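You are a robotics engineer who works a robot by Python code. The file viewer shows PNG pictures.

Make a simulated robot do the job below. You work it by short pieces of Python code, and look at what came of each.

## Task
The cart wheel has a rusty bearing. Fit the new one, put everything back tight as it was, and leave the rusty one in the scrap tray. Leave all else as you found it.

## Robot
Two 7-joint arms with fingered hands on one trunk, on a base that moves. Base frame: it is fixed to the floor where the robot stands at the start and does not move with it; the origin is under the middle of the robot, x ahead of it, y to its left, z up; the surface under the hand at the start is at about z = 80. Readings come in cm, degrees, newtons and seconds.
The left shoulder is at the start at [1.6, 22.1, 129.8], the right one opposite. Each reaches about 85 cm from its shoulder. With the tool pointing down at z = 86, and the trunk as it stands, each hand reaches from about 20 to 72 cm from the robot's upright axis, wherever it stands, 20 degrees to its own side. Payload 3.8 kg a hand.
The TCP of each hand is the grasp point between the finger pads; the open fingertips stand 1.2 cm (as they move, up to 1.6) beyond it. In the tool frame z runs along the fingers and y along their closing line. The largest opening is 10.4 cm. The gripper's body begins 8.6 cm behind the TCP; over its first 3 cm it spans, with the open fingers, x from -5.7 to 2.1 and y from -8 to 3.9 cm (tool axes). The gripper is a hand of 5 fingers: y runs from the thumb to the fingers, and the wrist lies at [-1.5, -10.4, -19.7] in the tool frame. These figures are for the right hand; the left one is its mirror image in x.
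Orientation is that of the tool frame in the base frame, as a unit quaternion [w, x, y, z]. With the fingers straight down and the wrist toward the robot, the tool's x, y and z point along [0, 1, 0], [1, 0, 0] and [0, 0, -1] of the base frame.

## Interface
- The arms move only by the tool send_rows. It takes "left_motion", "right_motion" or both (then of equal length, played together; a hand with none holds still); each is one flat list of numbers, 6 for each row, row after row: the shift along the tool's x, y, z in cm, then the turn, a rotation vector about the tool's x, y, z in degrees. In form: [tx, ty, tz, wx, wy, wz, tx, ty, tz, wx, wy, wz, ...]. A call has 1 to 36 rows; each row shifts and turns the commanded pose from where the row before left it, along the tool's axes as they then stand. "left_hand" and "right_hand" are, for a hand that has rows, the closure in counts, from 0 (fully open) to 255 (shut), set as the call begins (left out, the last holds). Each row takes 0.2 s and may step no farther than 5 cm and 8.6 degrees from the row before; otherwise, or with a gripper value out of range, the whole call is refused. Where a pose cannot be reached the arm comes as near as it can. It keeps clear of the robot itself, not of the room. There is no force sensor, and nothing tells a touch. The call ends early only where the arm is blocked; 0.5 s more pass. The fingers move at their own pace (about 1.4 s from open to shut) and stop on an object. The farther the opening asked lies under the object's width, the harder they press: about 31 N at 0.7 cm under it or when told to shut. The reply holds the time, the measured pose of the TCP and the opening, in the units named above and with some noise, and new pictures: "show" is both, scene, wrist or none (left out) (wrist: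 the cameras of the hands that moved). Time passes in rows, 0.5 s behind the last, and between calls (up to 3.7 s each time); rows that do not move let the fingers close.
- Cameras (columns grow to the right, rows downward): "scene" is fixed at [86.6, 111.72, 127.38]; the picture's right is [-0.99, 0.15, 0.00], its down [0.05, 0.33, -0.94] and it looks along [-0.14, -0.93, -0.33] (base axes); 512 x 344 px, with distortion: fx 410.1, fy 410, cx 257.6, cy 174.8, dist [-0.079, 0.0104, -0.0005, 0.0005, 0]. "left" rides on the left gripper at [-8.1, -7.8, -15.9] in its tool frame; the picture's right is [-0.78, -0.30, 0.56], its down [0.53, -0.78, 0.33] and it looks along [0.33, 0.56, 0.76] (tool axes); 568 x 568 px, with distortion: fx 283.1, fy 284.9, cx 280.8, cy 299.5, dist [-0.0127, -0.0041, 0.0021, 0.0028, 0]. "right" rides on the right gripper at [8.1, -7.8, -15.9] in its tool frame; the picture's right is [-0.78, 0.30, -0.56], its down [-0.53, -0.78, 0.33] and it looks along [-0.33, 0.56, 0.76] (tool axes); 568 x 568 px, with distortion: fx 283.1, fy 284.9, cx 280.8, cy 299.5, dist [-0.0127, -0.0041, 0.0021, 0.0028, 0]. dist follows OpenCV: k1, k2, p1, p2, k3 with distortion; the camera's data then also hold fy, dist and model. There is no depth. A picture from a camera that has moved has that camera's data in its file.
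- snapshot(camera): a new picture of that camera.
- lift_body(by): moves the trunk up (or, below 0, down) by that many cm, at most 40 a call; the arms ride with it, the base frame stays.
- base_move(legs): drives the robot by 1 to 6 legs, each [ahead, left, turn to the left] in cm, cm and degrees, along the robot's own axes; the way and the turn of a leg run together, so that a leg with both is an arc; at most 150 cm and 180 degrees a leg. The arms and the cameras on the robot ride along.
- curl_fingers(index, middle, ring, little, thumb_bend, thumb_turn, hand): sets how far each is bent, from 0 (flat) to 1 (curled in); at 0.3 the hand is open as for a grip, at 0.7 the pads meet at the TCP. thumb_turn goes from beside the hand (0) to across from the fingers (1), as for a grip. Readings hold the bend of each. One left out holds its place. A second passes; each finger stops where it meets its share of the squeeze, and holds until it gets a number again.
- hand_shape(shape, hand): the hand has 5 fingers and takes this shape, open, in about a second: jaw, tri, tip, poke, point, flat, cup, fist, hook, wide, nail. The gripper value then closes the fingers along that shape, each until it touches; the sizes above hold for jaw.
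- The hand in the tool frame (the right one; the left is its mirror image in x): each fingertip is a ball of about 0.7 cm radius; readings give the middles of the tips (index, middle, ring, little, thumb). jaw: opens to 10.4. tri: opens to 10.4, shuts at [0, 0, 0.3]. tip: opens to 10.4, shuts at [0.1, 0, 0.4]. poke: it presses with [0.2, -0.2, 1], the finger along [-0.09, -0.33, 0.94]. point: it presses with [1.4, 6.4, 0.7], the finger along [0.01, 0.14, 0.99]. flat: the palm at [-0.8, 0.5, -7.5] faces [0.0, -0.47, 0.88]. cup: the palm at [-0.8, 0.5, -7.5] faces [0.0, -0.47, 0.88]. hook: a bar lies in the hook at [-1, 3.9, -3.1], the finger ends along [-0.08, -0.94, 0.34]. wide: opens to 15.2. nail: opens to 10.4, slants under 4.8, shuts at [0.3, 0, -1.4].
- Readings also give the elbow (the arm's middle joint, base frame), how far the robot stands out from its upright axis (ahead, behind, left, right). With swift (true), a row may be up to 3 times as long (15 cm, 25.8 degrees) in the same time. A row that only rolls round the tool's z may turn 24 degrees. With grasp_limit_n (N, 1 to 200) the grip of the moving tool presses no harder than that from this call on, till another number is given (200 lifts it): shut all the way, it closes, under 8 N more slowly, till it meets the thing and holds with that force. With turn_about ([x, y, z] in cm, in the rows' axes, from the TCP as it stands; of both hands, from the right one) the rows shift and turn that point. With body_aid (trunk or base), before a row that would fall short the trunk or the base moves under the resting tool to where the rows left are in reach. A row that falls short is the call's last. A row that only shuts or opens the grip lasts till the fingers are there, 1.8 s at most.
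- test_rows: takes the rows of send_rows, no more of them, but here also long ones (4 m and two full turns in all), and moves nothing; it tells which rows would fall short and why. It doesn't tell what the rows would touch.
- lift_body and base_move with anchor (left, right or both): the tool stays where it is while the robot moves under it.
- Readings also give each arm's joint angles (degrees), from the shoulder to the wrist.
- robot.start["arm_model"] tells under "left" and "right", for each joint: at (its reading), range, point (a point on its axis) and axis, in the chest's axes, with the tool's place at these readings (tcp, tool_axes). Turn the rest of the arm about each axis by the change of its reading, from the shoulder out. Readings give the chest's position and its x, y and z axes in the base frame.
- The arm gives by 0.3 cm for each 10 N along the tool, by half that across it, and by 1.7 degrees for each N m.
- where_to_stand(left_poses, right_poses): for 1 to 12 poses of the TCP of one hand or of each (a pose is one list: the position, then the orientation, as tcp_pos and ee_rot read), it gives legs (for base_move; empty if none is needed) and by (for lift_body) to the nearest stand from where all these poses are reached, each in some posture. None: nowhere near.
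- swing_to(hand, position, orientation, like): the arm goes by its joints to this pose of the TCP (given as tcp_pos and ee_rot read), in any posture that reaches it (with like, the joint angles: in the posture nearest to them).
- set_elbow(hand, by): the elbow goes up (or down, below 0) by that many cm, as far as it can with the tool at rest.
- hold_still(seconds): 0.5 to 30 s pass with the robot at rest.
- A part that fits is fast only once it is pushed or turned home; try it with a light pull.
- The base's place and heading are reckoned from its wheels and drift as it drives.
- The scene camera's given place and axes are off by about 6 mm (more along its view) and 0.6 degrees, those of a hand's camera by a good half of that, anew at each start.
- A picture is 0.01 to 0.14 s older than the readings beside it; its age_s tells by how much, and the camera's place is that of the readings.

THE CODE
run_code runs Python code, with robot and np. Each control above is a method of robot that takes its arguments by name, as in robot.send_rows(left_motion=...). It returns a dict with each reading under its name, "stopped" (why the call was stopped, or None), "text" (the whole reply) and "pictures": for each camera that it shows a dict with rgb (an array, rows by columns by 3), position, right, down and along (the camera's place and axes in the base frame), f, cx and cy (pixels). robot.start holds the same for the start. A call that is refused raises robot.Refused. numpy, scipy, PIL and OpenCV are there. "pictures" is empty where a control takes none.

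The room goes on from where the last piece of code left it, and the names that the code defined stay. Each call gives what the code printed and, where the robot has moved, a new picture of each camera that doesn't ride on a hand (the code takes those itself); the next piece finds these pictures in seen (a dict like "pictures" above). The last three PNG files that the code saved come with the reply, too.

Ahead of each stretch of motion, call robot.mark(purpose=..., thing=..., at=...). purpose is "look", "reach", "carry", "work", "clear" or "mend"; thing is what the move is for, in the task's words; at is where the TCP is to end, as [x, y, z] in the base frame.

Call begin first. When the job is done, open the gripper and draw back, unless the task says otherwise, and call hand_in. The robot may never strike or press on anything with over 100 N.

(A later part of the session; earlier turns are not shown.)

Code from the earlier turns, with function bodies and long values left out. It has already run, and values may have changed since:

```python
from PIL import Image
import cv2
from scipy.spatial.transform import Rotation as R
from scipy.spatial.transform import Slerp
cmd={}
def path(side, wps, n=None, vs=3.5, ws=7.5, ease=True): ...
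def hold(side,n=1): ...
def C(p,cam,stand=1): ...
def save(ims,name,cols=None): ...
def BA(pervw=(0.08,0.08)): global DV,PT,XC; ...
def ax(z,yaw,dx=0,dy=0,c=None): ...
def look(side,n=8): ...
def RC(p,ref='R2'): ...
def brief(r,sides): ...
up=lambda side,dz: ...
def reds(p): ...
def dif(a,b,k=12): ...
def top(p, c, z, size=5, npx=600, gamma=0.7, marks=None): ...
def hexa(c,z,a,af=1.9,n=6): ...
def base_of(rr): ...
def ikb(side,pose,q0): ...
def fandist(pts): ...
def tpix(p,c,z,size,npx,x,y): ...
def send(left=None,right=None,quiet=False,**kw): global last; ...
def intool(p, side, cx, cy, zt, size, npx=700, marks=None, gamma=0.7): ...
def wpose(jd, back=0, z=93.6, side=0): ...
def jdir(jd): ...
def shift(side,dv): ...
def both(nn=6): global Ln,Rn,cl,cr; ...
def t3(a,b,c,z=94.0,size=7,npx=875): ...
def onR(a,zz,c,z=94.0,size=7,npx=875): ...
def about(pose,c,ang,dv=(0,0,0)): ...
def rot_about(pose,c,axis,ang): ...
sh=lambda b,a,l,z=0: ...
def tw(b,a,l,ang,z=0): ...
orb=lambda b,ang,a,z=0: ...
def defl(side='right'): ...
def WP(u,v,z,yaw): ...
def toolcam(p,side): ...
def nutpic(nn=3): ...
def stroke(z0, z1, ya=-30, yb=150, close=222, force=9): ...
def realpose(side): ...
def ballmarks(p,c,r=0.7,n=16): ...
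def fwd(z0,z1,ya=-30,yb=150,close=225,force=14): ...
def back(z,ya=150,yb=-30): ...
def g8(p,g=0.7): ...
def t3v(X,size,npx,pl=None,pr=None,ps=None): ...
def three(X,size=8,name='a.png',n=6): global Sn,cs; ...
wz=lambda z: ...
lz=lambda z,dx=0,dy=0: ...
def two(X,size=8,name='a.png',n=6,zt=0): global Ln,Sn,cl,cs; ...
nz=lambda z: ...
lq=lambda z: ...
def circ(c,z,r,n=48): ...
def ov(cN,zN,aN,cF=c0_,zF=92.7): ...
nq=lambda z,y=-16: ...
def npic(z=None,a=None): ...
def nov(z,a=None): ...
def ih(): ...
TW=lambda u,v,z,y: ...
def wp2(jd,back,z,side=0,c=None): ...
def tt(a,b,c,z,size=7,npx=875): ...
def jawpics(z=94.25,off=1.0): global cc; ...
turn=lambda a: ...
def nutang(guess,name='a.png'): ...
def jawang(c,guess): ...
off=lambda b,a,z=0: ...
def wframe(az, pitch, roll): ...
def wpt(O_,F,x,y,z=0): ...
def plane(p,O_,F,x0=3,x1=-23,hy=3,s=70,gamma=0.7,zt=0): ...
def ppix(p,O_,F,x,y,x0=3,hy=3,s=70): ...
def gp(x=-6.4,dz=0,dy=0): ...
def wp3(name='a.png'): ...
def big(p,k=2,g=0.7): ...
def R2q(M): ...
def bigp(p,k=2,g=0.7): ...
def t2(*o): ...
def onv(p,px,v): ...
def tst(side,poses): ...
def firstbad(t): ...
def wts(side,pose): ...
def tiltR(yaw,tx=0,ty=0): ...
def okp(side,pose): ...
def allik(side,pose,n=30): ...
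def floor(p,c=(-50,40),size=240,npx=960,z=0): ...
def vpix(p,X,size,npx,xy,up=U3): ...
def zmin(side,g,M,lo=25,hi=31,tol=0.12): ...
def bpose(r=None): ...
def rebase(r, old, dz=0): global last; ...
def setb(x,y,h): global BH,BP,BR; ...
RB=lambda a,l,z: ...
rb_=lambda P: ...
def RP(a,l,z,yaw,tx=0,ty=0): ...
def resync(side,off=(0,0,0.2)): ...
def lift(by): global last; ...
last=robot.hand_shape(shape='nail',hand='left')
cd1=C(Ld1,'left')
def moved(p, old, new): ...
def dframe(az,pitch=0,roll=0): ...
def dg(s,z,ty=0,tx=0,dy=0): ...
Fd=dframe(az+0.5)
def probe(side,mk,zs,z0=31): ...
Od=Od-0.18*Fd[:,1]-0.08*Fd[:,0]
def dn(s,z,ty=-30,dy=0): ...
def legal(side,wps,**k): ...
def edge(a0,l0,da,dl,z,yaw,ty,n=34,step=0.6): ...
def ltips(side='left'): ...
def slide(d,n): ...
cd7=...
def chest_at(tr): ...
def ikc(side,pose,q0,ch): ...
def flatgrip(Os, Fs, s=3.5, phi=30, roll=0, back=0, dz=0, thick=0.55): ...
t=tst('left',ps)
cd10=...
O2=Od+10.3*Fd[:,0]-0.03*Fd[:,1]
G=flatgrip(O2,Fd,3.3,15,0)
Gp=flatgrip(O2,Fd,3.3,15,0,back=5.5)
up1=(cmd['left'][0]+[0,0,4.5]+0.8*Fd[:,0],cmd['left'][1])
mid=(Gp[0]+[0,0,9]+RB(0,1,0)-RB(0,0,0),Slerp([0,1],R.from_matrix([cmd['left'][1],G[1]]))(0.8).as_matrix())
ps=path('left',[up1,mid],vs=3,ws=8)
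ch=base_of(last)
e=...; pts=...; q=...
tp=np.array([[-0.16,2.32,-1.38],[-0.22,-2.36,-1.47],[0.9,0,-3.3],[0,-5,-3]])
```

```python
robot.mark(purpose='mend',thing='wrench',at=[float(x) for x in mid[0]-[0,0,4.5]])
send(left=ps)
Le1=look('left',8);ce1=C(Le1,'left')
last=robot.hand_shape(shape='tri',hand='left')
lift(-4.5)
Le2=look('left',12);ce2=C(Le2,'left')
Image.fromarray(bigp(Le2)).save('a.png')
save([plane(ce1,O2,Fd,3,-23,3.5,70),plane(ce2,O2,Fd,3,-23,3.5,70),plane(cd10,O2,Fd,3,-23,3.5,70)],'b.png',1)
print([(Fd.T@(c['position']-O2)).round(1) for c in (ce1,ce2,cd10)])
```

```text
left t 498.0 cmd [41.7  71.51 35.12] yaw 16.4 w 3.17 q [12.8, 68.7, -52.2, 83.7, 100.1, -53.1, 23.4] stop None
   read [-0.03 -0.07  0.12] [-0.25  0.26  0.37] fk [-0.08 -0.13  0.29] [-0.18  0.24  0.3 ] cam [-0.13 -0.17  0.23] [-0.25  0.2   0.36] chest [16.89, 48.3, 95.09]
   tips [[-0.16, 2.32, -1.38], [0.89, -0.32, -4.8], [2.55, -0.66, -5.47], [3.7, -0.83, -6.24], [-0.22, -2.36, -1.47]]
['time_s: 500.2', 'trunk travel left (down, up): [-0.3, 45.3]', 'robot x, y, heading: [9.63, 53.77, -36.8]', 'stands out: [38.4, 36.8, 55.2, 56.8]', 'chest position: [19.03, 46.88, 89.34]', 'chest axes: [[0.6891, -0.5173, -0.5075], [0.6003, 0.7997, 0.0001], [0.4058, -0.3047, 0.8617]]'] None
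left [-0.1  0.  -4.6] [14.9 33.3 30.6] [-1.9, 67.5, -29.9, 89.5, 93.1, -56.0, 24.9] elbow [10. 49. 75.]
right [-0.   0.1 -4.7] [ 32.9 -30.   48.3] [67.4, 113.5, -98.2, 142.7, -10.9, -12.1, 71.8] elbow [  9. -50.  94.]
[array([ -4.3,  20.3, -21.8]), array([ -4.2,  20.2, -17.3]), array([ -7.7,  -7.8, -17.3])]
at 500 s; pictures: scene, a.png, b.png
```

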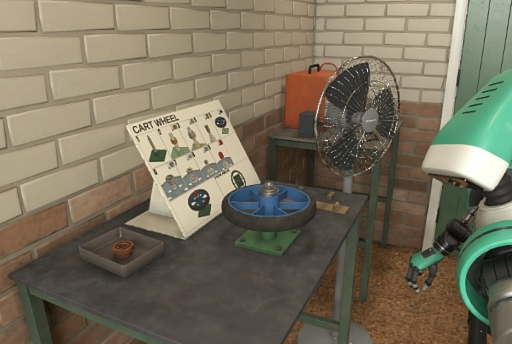

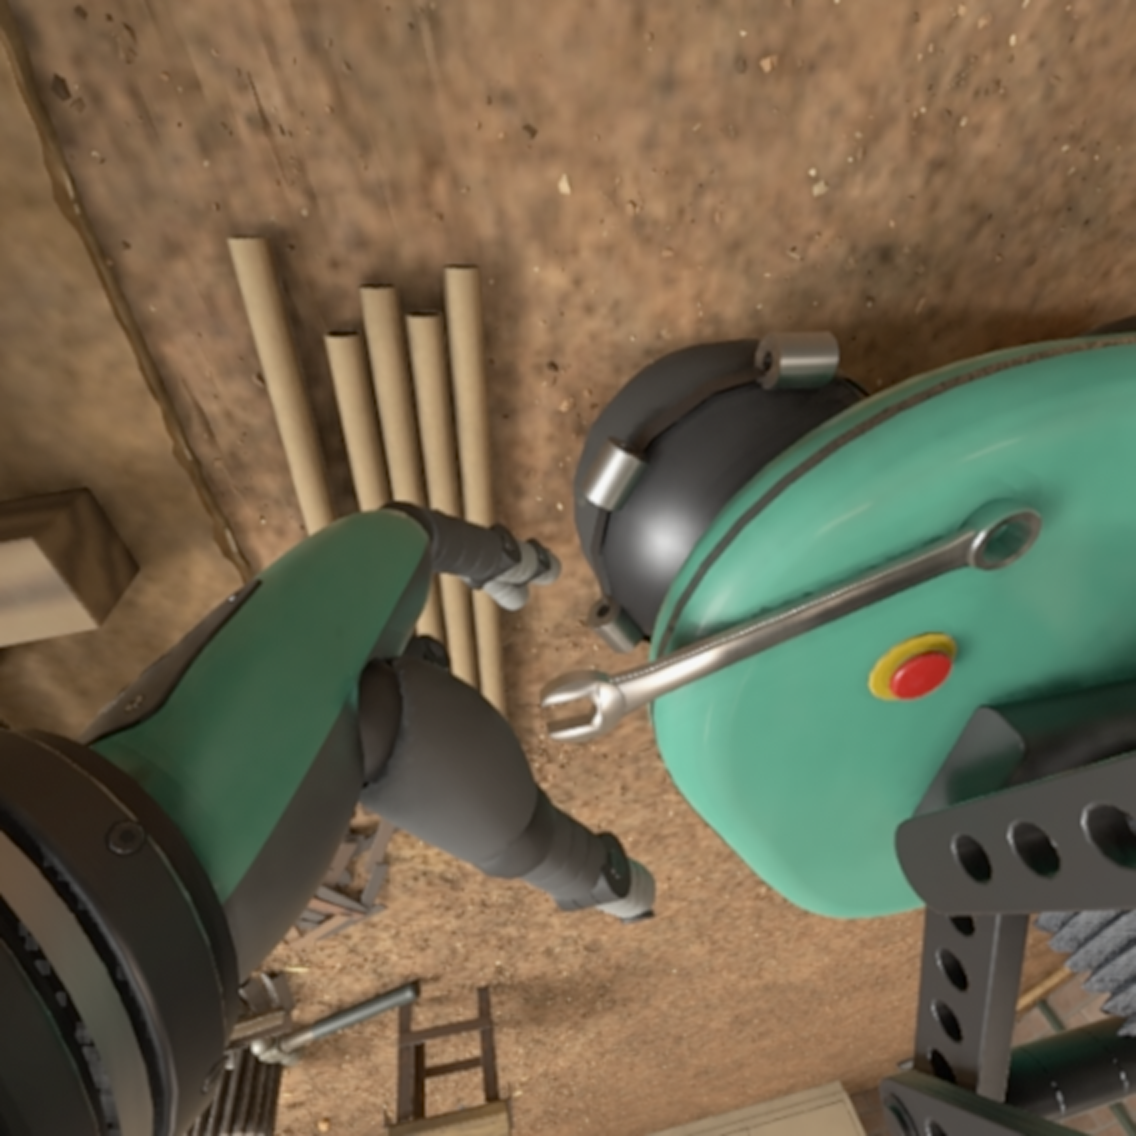

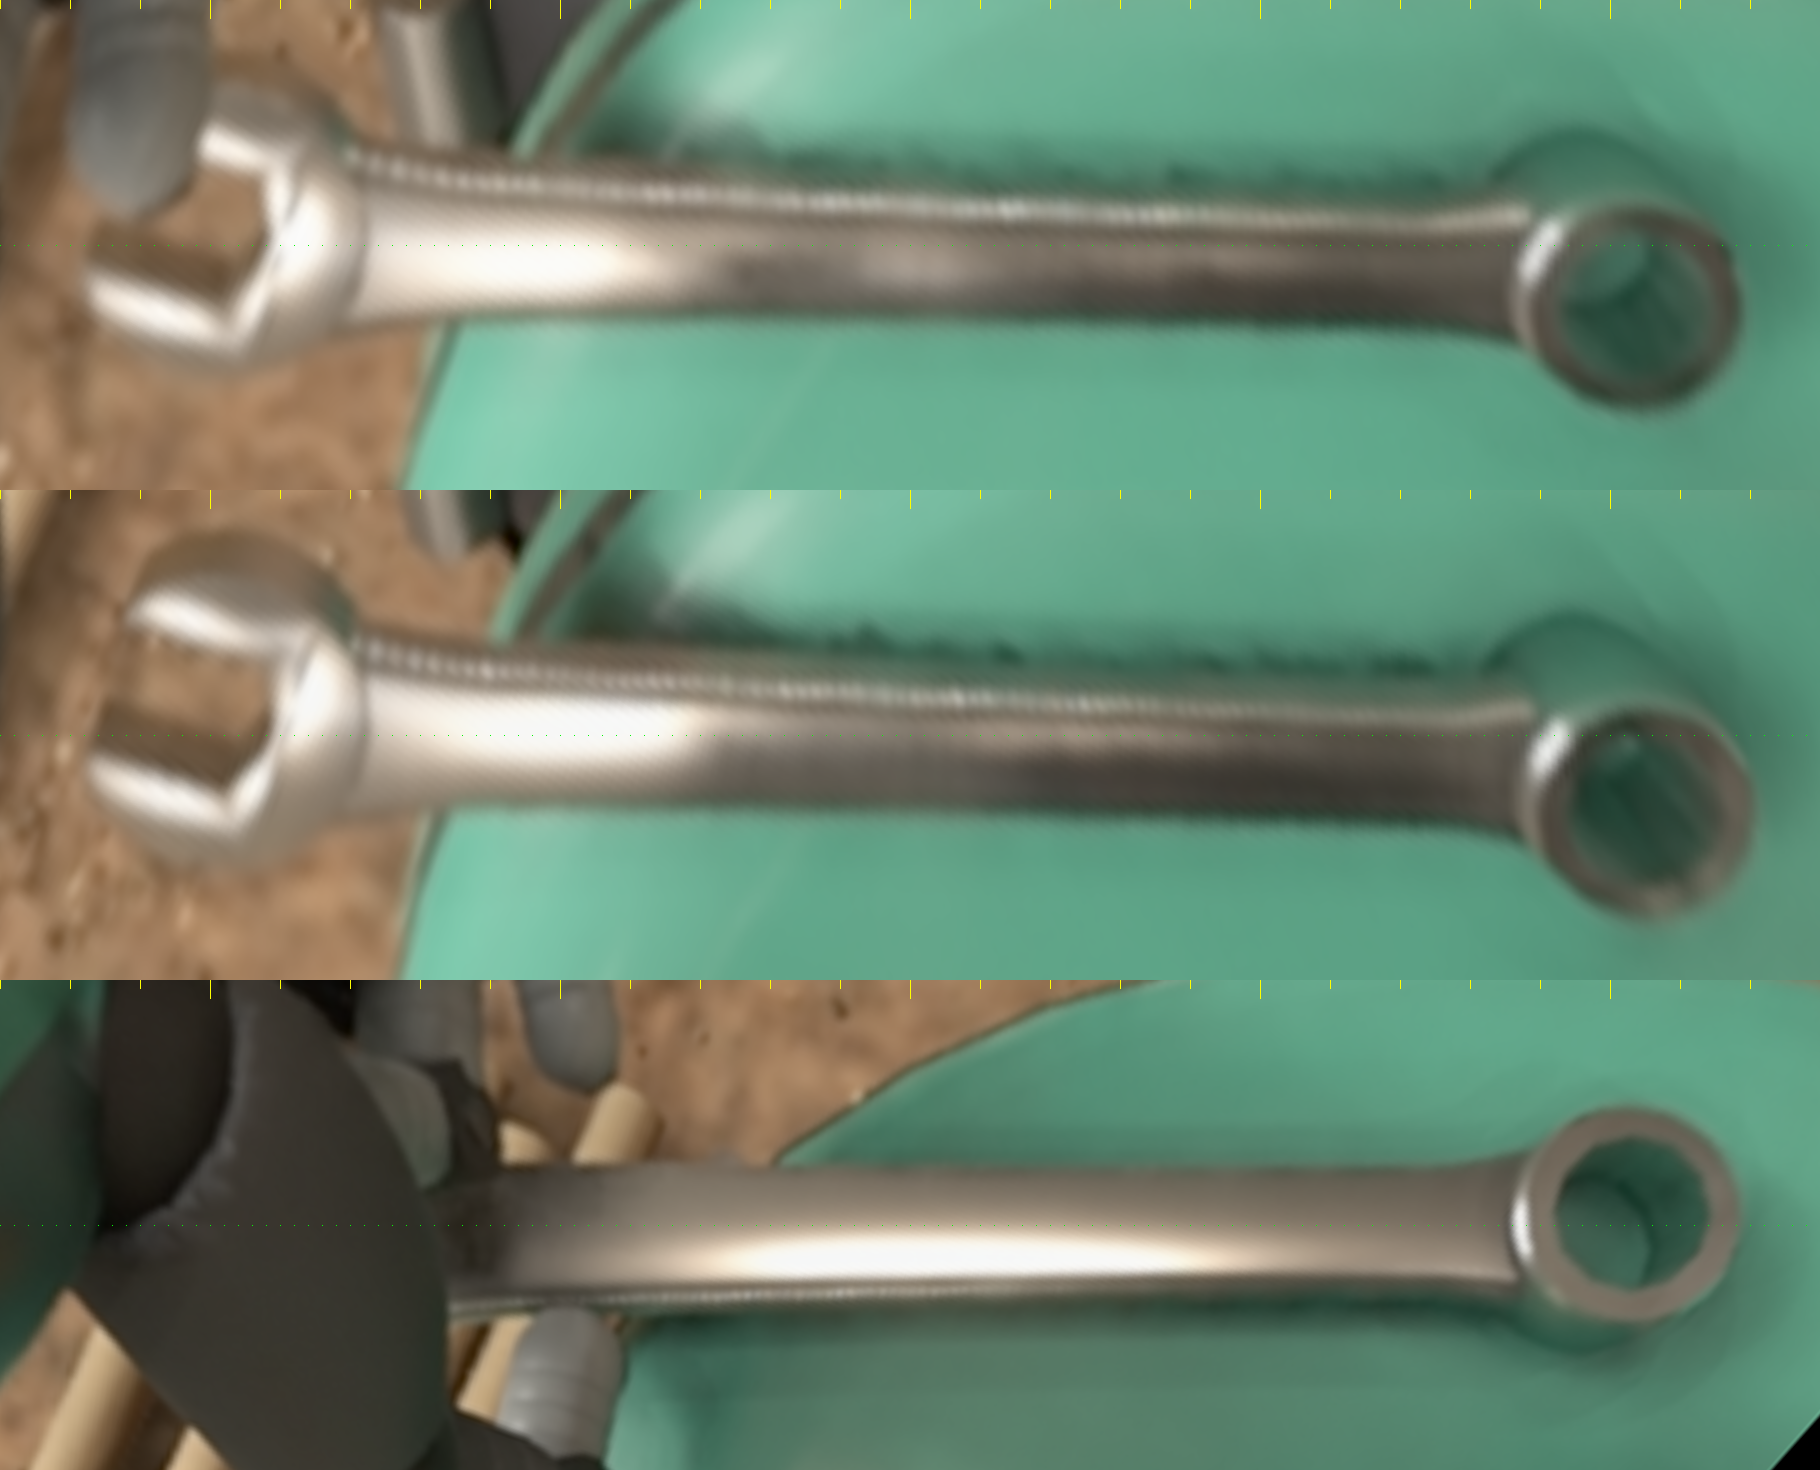

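```python
G=flatgrip(O2,Fd,3.3,15,0);Gp=flatgrip(O2,Fd,3.3,15,0,back=3.5)
ps=path('left',[Gp],n=7);print(tst('left',ps))
robot.mark(purpose='mend',thing='wrench',at=[float(x) for x in G[0]])
send(left=ps,left_hand=188,grasp_limit_n=20)
print(((ltips()-O2)@Fd).round(2))
ps=path('left',[G],n=5);print(tst('left',ps))
Le3=look('left',12);ce3=C(Le3,'left')
Image.fromarray(bigp(Le3)).save('a.png')
save([plane(ce3,O2,Fd,3,-23,3.5,70),plane(ce2,O2,Fd,3,-23,3.5,70)],'b.png',1);print((Fd.T@(ce3['position']-O2)).round(1))
```

```text
every row is in reach
left t 502.2 cmd [39.1  70.73 26.12] yaw 124.3 w 2.79 q [19.1, 46.8, -39.7, 60.1, 86.7, -78.3, 18.6] stop None
   read [0.22 0.04 0.27] [ 0.11 -0.34 -0.3 ] fk [0.15 0.08 0.24] [ 0.01 -0.23 -0.31] cam [ 0.2  -0.08  0.13] [ 0.05 -0.33 -0.29] chest [19.05, 46.87, 89.37]
   tips [[-0.75, 2.09, 0.45], [0.69, 2.13, 0.38], [2.37, -0.7, -5.49], [3.7, -0.83, -6.24], [-0.06, -2.11, 0.23]]
[[-3.12  3.68  2.19]
 [-1.71  3.38  2.23]
 [ 1.4   8.62 -0.63]
 [ 2.87  9.01 -0.77]
 [-2.41  3.7  -2.01]]
every row is in reach
[-6.2 21.3 -7.8]
at 502 s; pictures: scene, a.png, b.png
```

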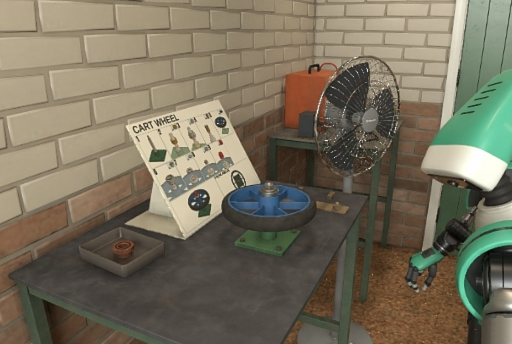

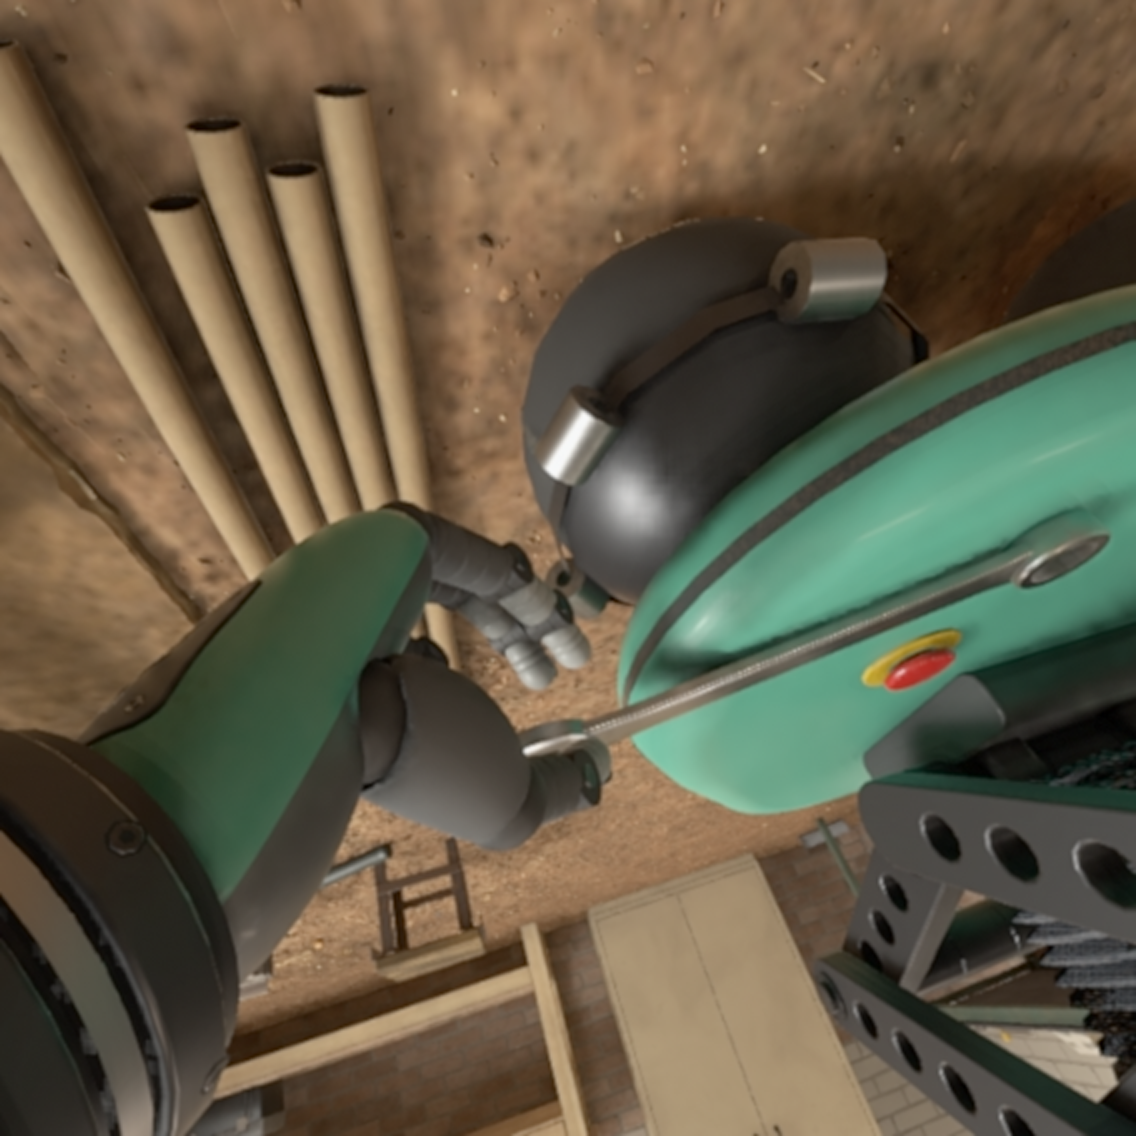

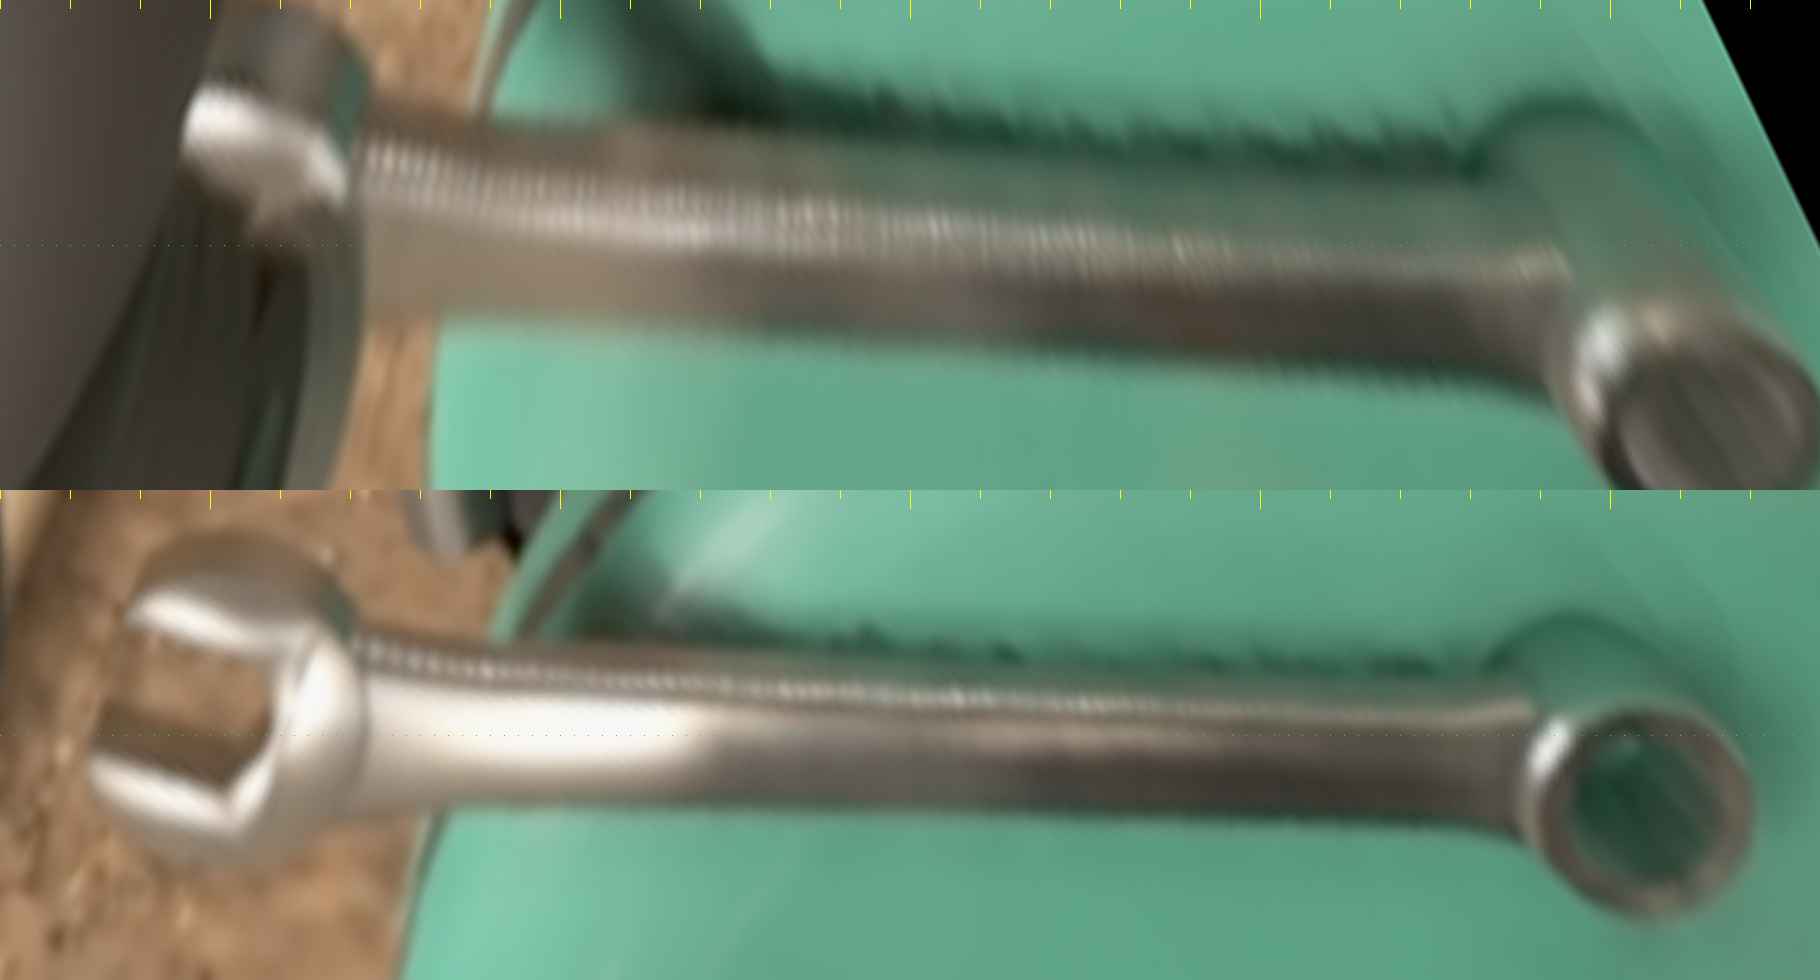

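```python
G=flatgrip(O2,Fd,3.35,15,0,back=-0.25)
ps=path('left',[G],n=5);t=tst('left',ps);print(t)
if 'every row' in t:
    send(left=ps)
    print(((ltips()-O2)@Fd).round(2))
    Le4=look('left',12);ce4=C(Le4,'left')
    Image.fromarray(bigp(Le4)).save('a.png')
    save([plane(ce4,O2,Fd,3,-23,3.5,70),plane(ce3,O2,Fd,3,-23,3.5,70)],'b.png',1)
```

```text
every row is in reach
left t 503.7 cmd [35.34 70.7  26.12] yaw 169.3 w 2.79 q [13.8, 47.7, -39.7, 65.8, 86.4, -74.3, 21.4] stop None
   read [0.33 0.22 0.18] [ 0.11 -0.11 -0.3 ] fk [0.24 0.28 0.19] [ 0.13 -0.18 -0.26] cam [0.04 0.12 0.07] [-0.01 -0.21 -0.27] chest [19.06, 46.87, 89.37]
   tips [[-0.75, 2.09, 0.45], [0.69, 2.13, 0.38], [2.53, -0.71, -5.51], [3.7, -0.83, -6.24], [-0.06, -2.11, 0.23]]
[[-3.97 -0.06  2.26]
 [-2.56 -0.36  2.3 ]
 [ 0.71  4.86 -0.56]
 [ 2.03  5.26 -0.68]
 [-3.25 -0.04 -1.94]]
at 504 s; pictures: scene, a.png, b.png
```

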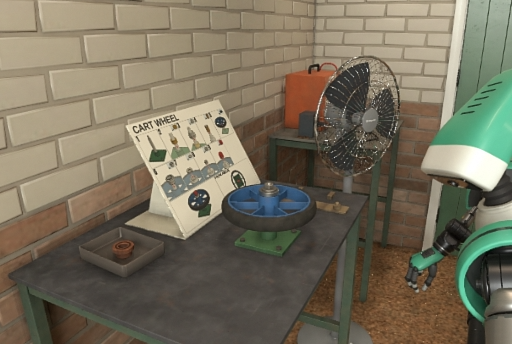

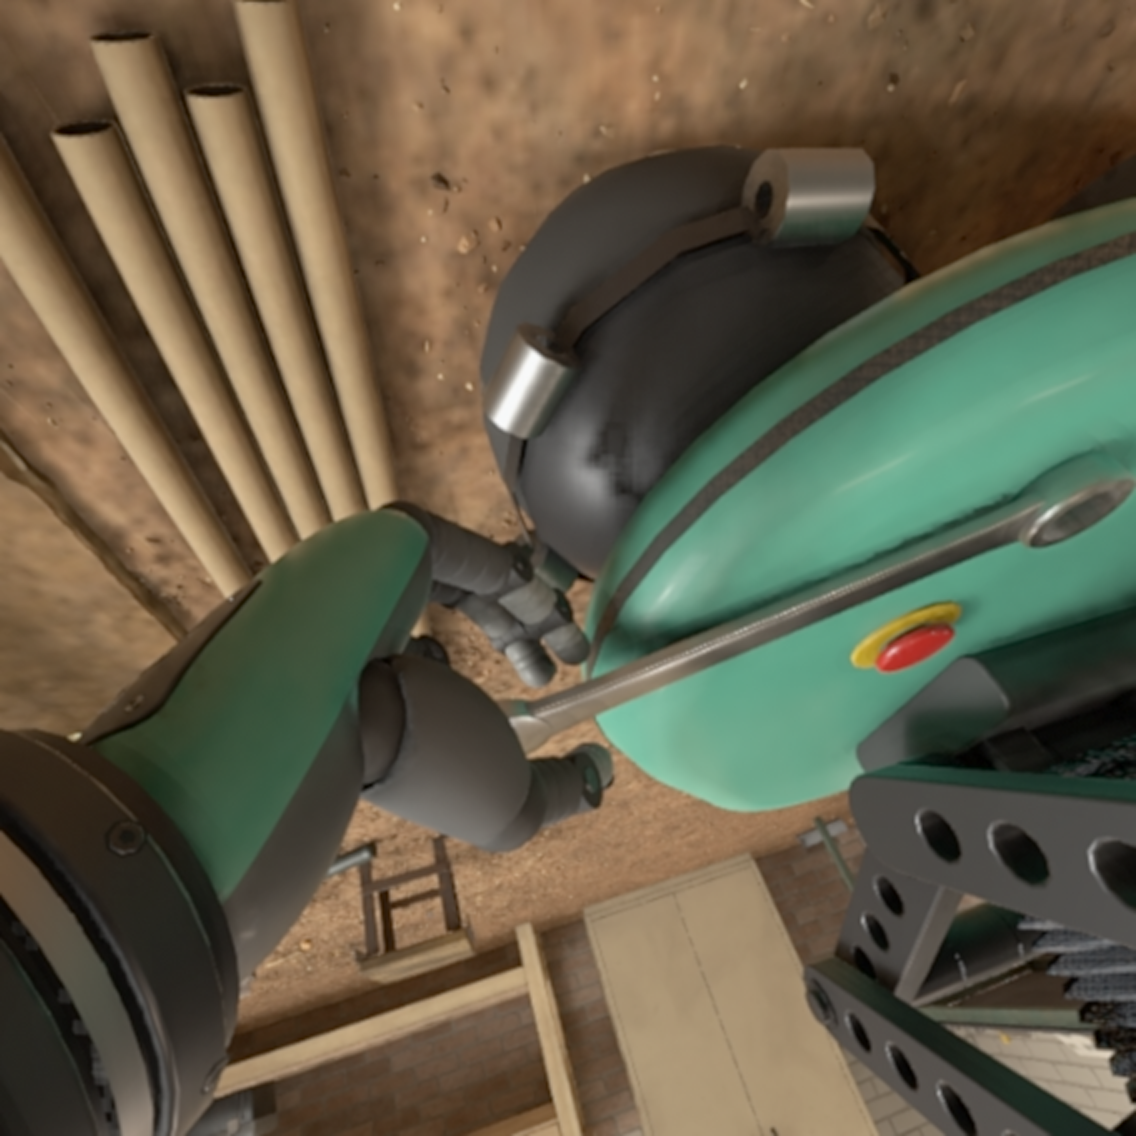

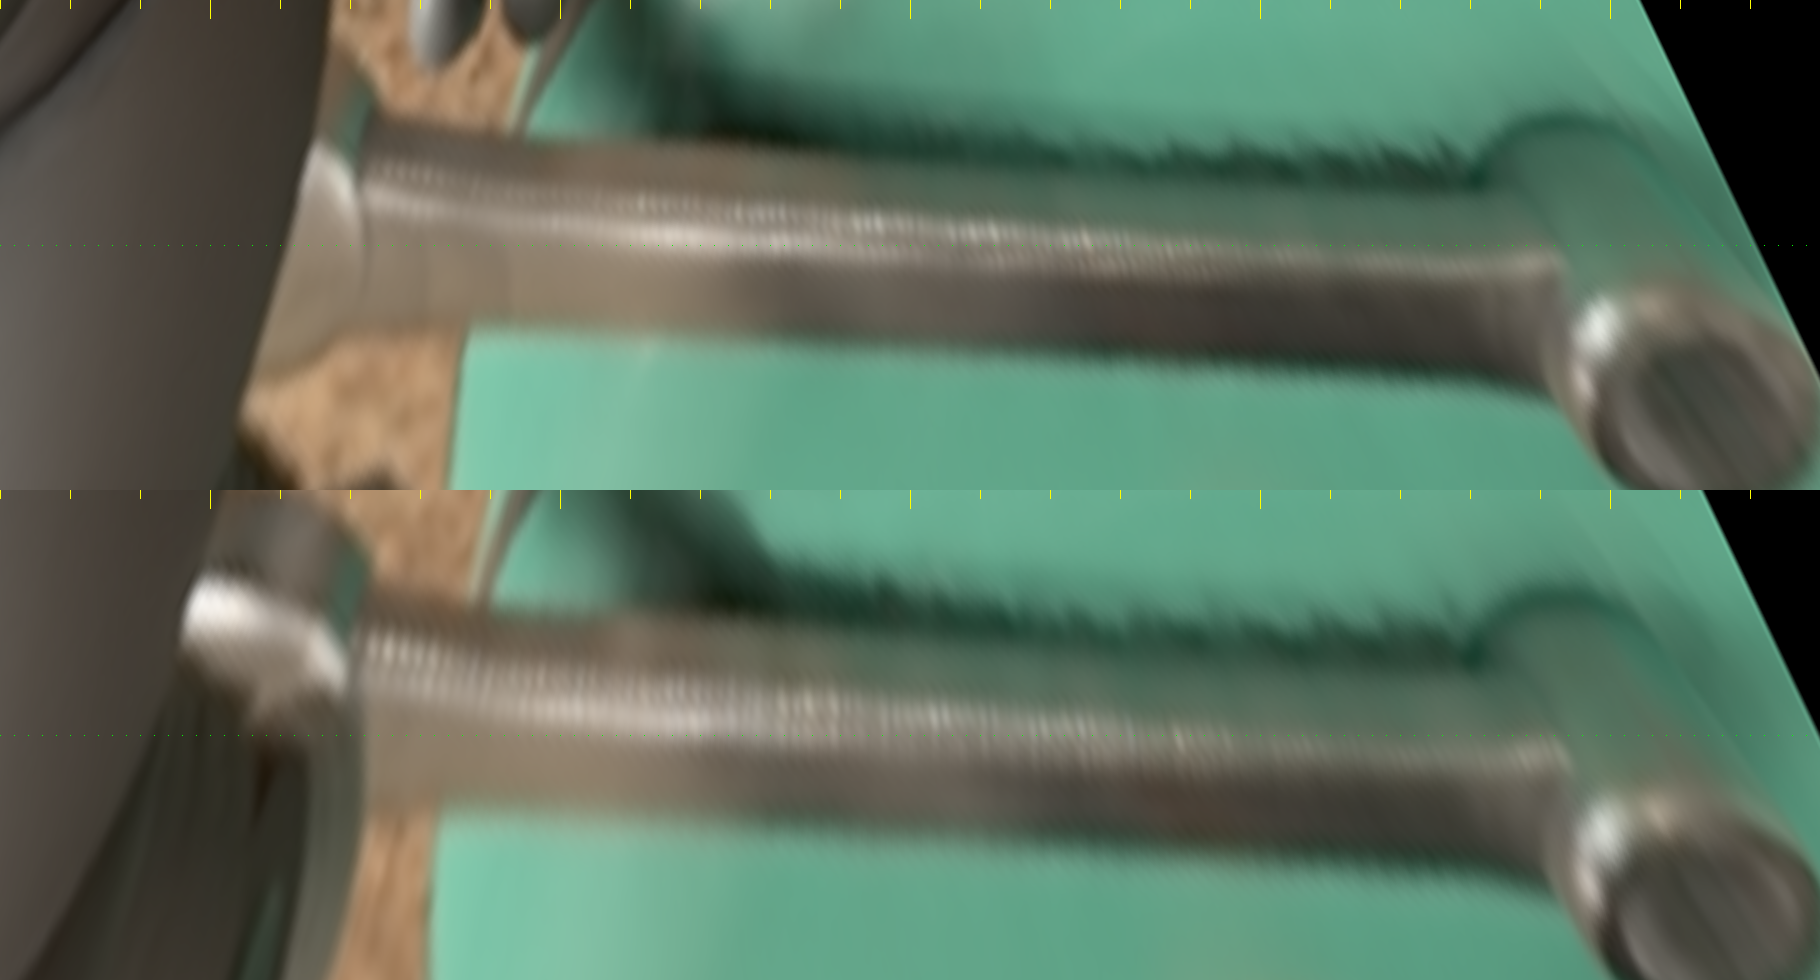

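```python
send(left=hold('left',1),left_hand=255,grasp_limit_n=7)
print(((ltips()-O2)@Fd).round(2))
Le5=look('left',12);ce5=C(Le5,'left')
Image.fromarray(bigp(Le5)).save('a.png')
save([plane(ce5,O2,Fd,3,-23,3.5,70),plane(ce4,O2,Fd,3,-23,3.5,70)],'b.png',1)
```

```text
left t 505.5 cmd [35.34 70.7  26.12] yaw 169.3 w 0.14 q [13.8, 47.7, -39.7, 65.8, 86.4, -74.2, 21.4] stop None
   read [0.33 0.22 0.18] [ 0.11 -0.23 -0.42] fk [0.25 0.26 0.16] [ 0.1  -0.27 -0.23] cam [0.05 0.12 0.05] [-0.03 -0.24 -0.28] chest [19.05, 46.87, 89.37]
   tips [[-0.92, 0.71, 0.34], [0.91, 0.91, 0.42], [2.55, -0.67, -5.75], [3.61, -0.84, -6.53], [-0.07, -0.78, 0.29]]
[[-4.11  0.09  0.89]
 [-2.37 -0.46  1.09]
 [ 0.79  5.09 -0.51]
 [ 2.01  5.57 -0.68]
 [-3.28 -0.09 -0.6 ]]
at 505 s; pictures: scene, a.png, b.png
```

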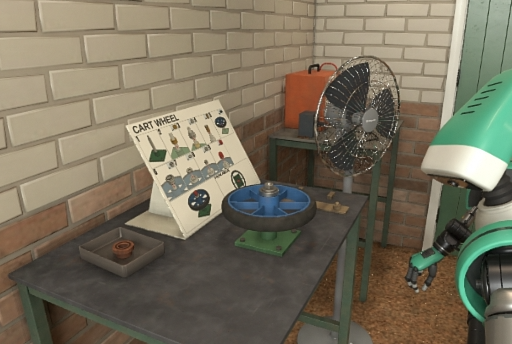

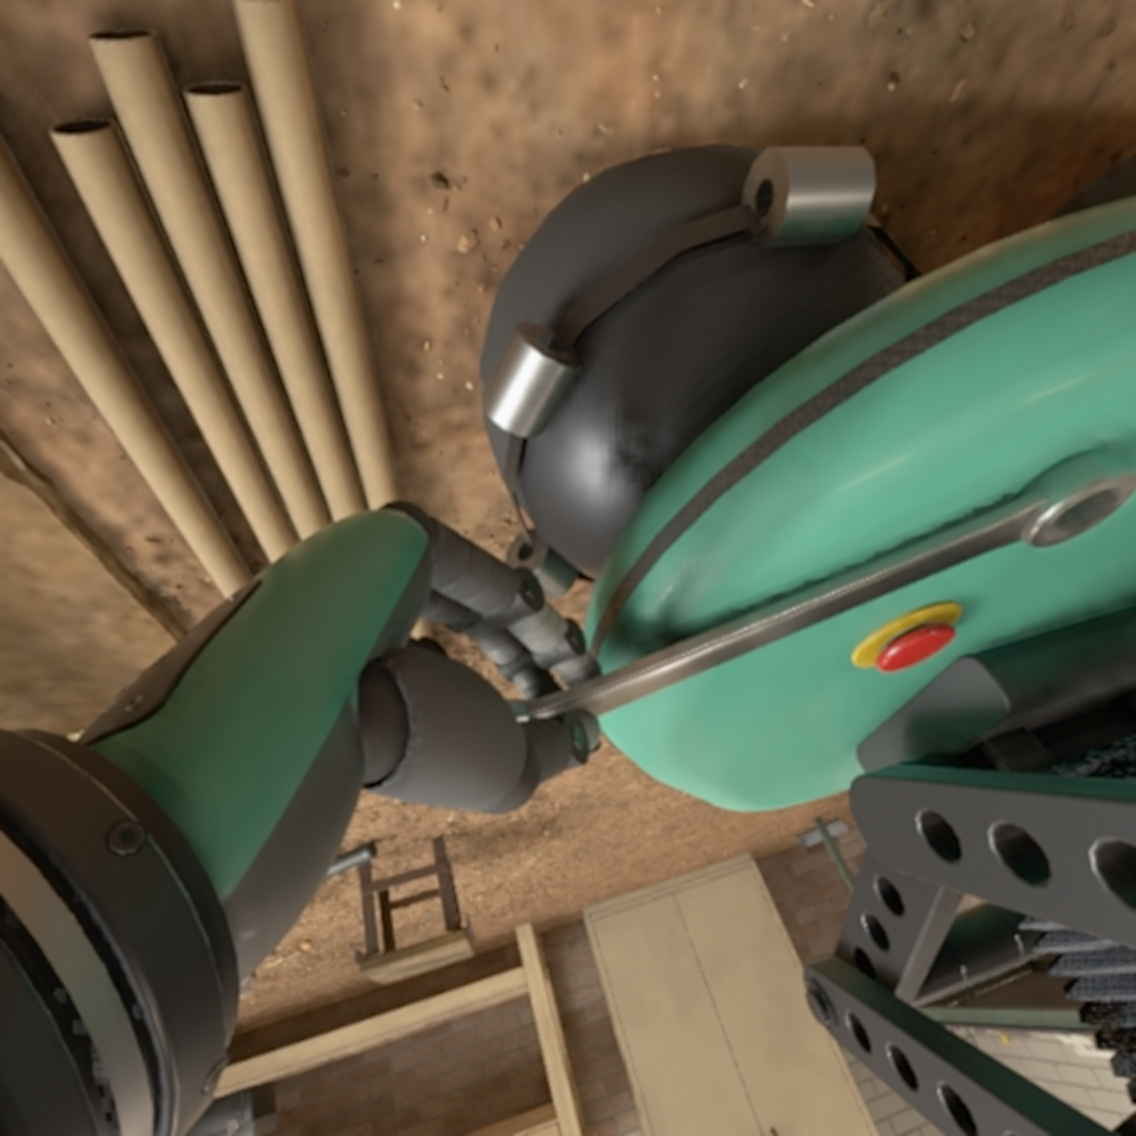

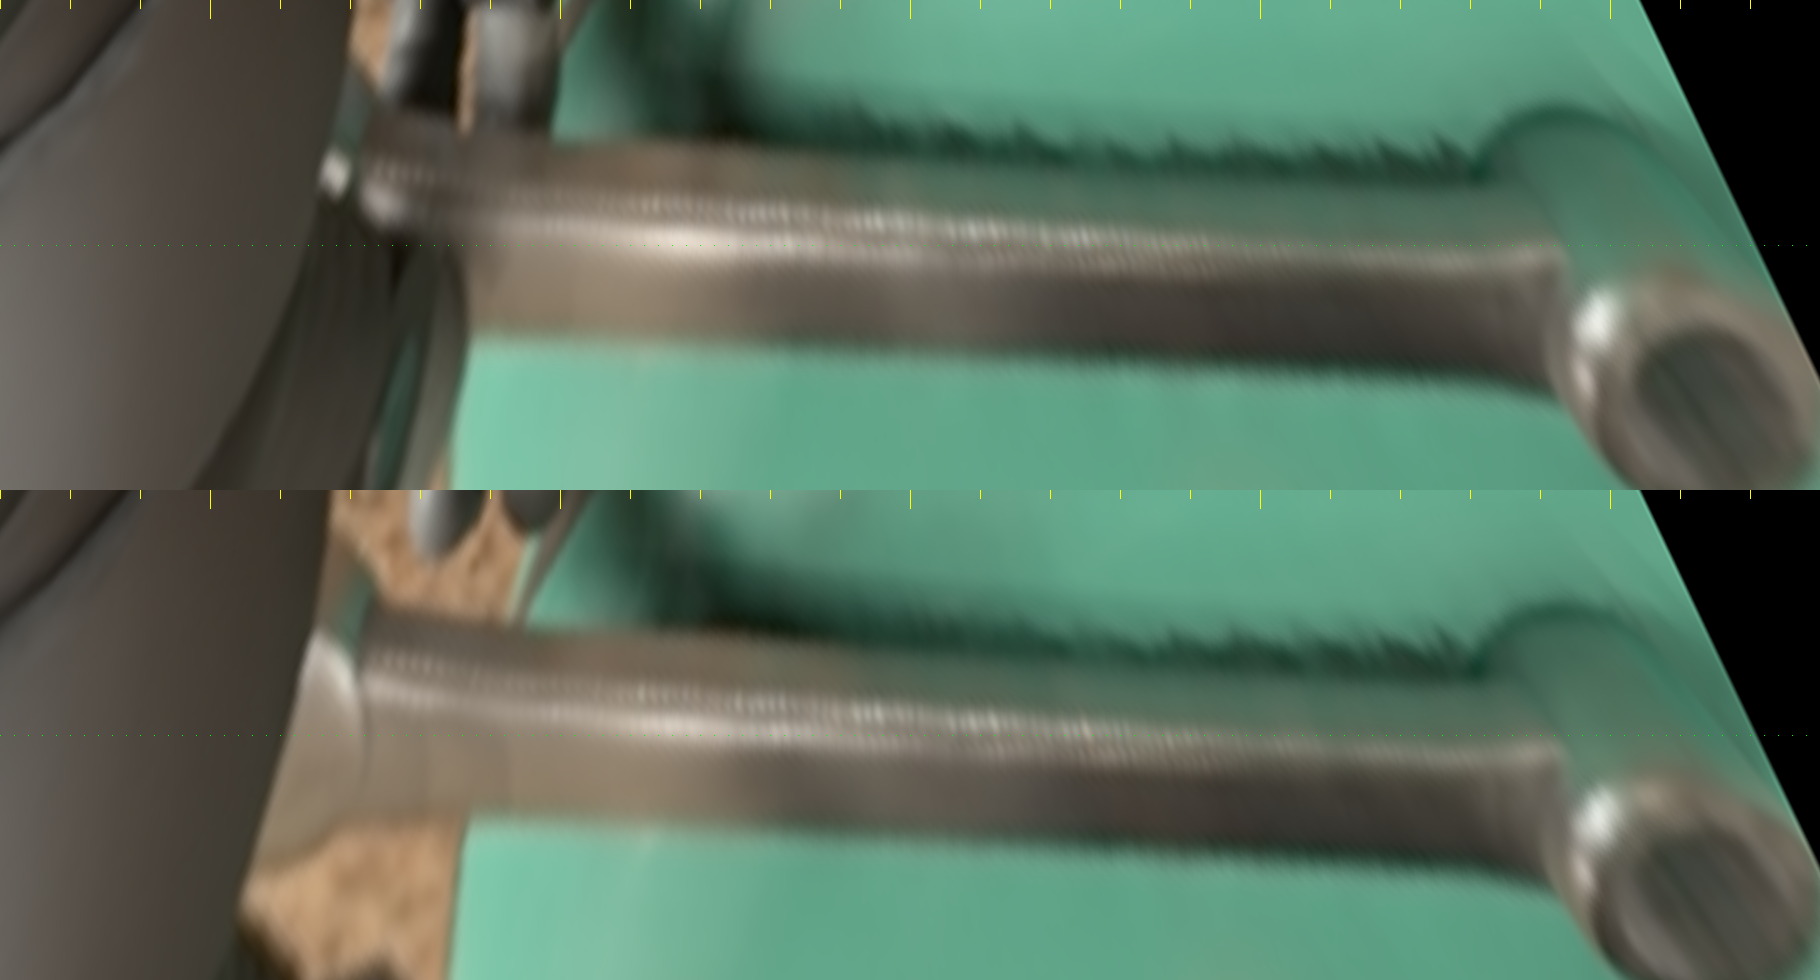

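```python
send(left=hold('left',3),left_hand=255,grasp_limit_n=28)
Le6=look('left',12);ce6=C(Le6,'left')
ps=[up('left',d) for d in (0.3,0.7,1.2)]
robot.mark(purpose='mend',thing='wrench',at=[float(x) for x in ps[-1][0]])
send(left=ps)
Le7=look('left',12);ce7=C(Le7,'left')
Image.fromarray(bigp(Le7)).save('a.png')
def crop(p,x0,y0,x1,y1,k=4,g=0.7): return cv2.resize(g8(p,g)[y0:y1,x0:x1],None,fx=k,fy=k,interpolation=cv2.INTER_CUBIC)
save([crop(x,230,210,568,400) for x in (Le5,Le6,Le7)],'b.png',1)
```

```text
left t 507.1 cmd [35.34 70.7  26.12] yaw 169.3 w 0.0 q [13.8, 47.7, -39.7, 65.8, 86.3, -74.2, 21.5] stop None
   read [0.34 0.21 0.16] [ 0.23 -0.34 -0.19] fk [0.26 0.29 0.14] [ 0.22 -0.3  -0.25] cam [0.06 0.11 0.03] [ 0.09 -0.28 -0.23] chest [19.06, 46.87, 89.37]
   tips [[-1.44, 0.61, 0.47], [1.0, 0.79, 0.37], [2.54, -0.4, -6.6], [3.68, -0.56, -6.98], [0.05, -0.68, 0.29]]
left t 508.0 cmd [35.34 70.7  27.32] yaw 169.3 w 0.06 q [11.9, 50.2, -39.0, 70.4, 86.9, -74.1, 23.8] stop None
   read [ 0.22 -0.06  0.16] [ 0.29 -0.29 -0.36] fk [0.26 0.17 0.2 ] [ 0.39 -0.34 -0.3 ] cam [0.25 0.01 0.09] [ 0.14 -0.34 -0.22] chest [19.06, 46.87, 89.37]
   tips [[-0.87, 0.75, 0.41], [0.91, 0.7, 0.3], [2.54, -0.4, -6.6], [3.68, -0.56, -6.98], [-0.02, -0.75, 0.16]]
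at 508 s; pictures: scene, a.png
```

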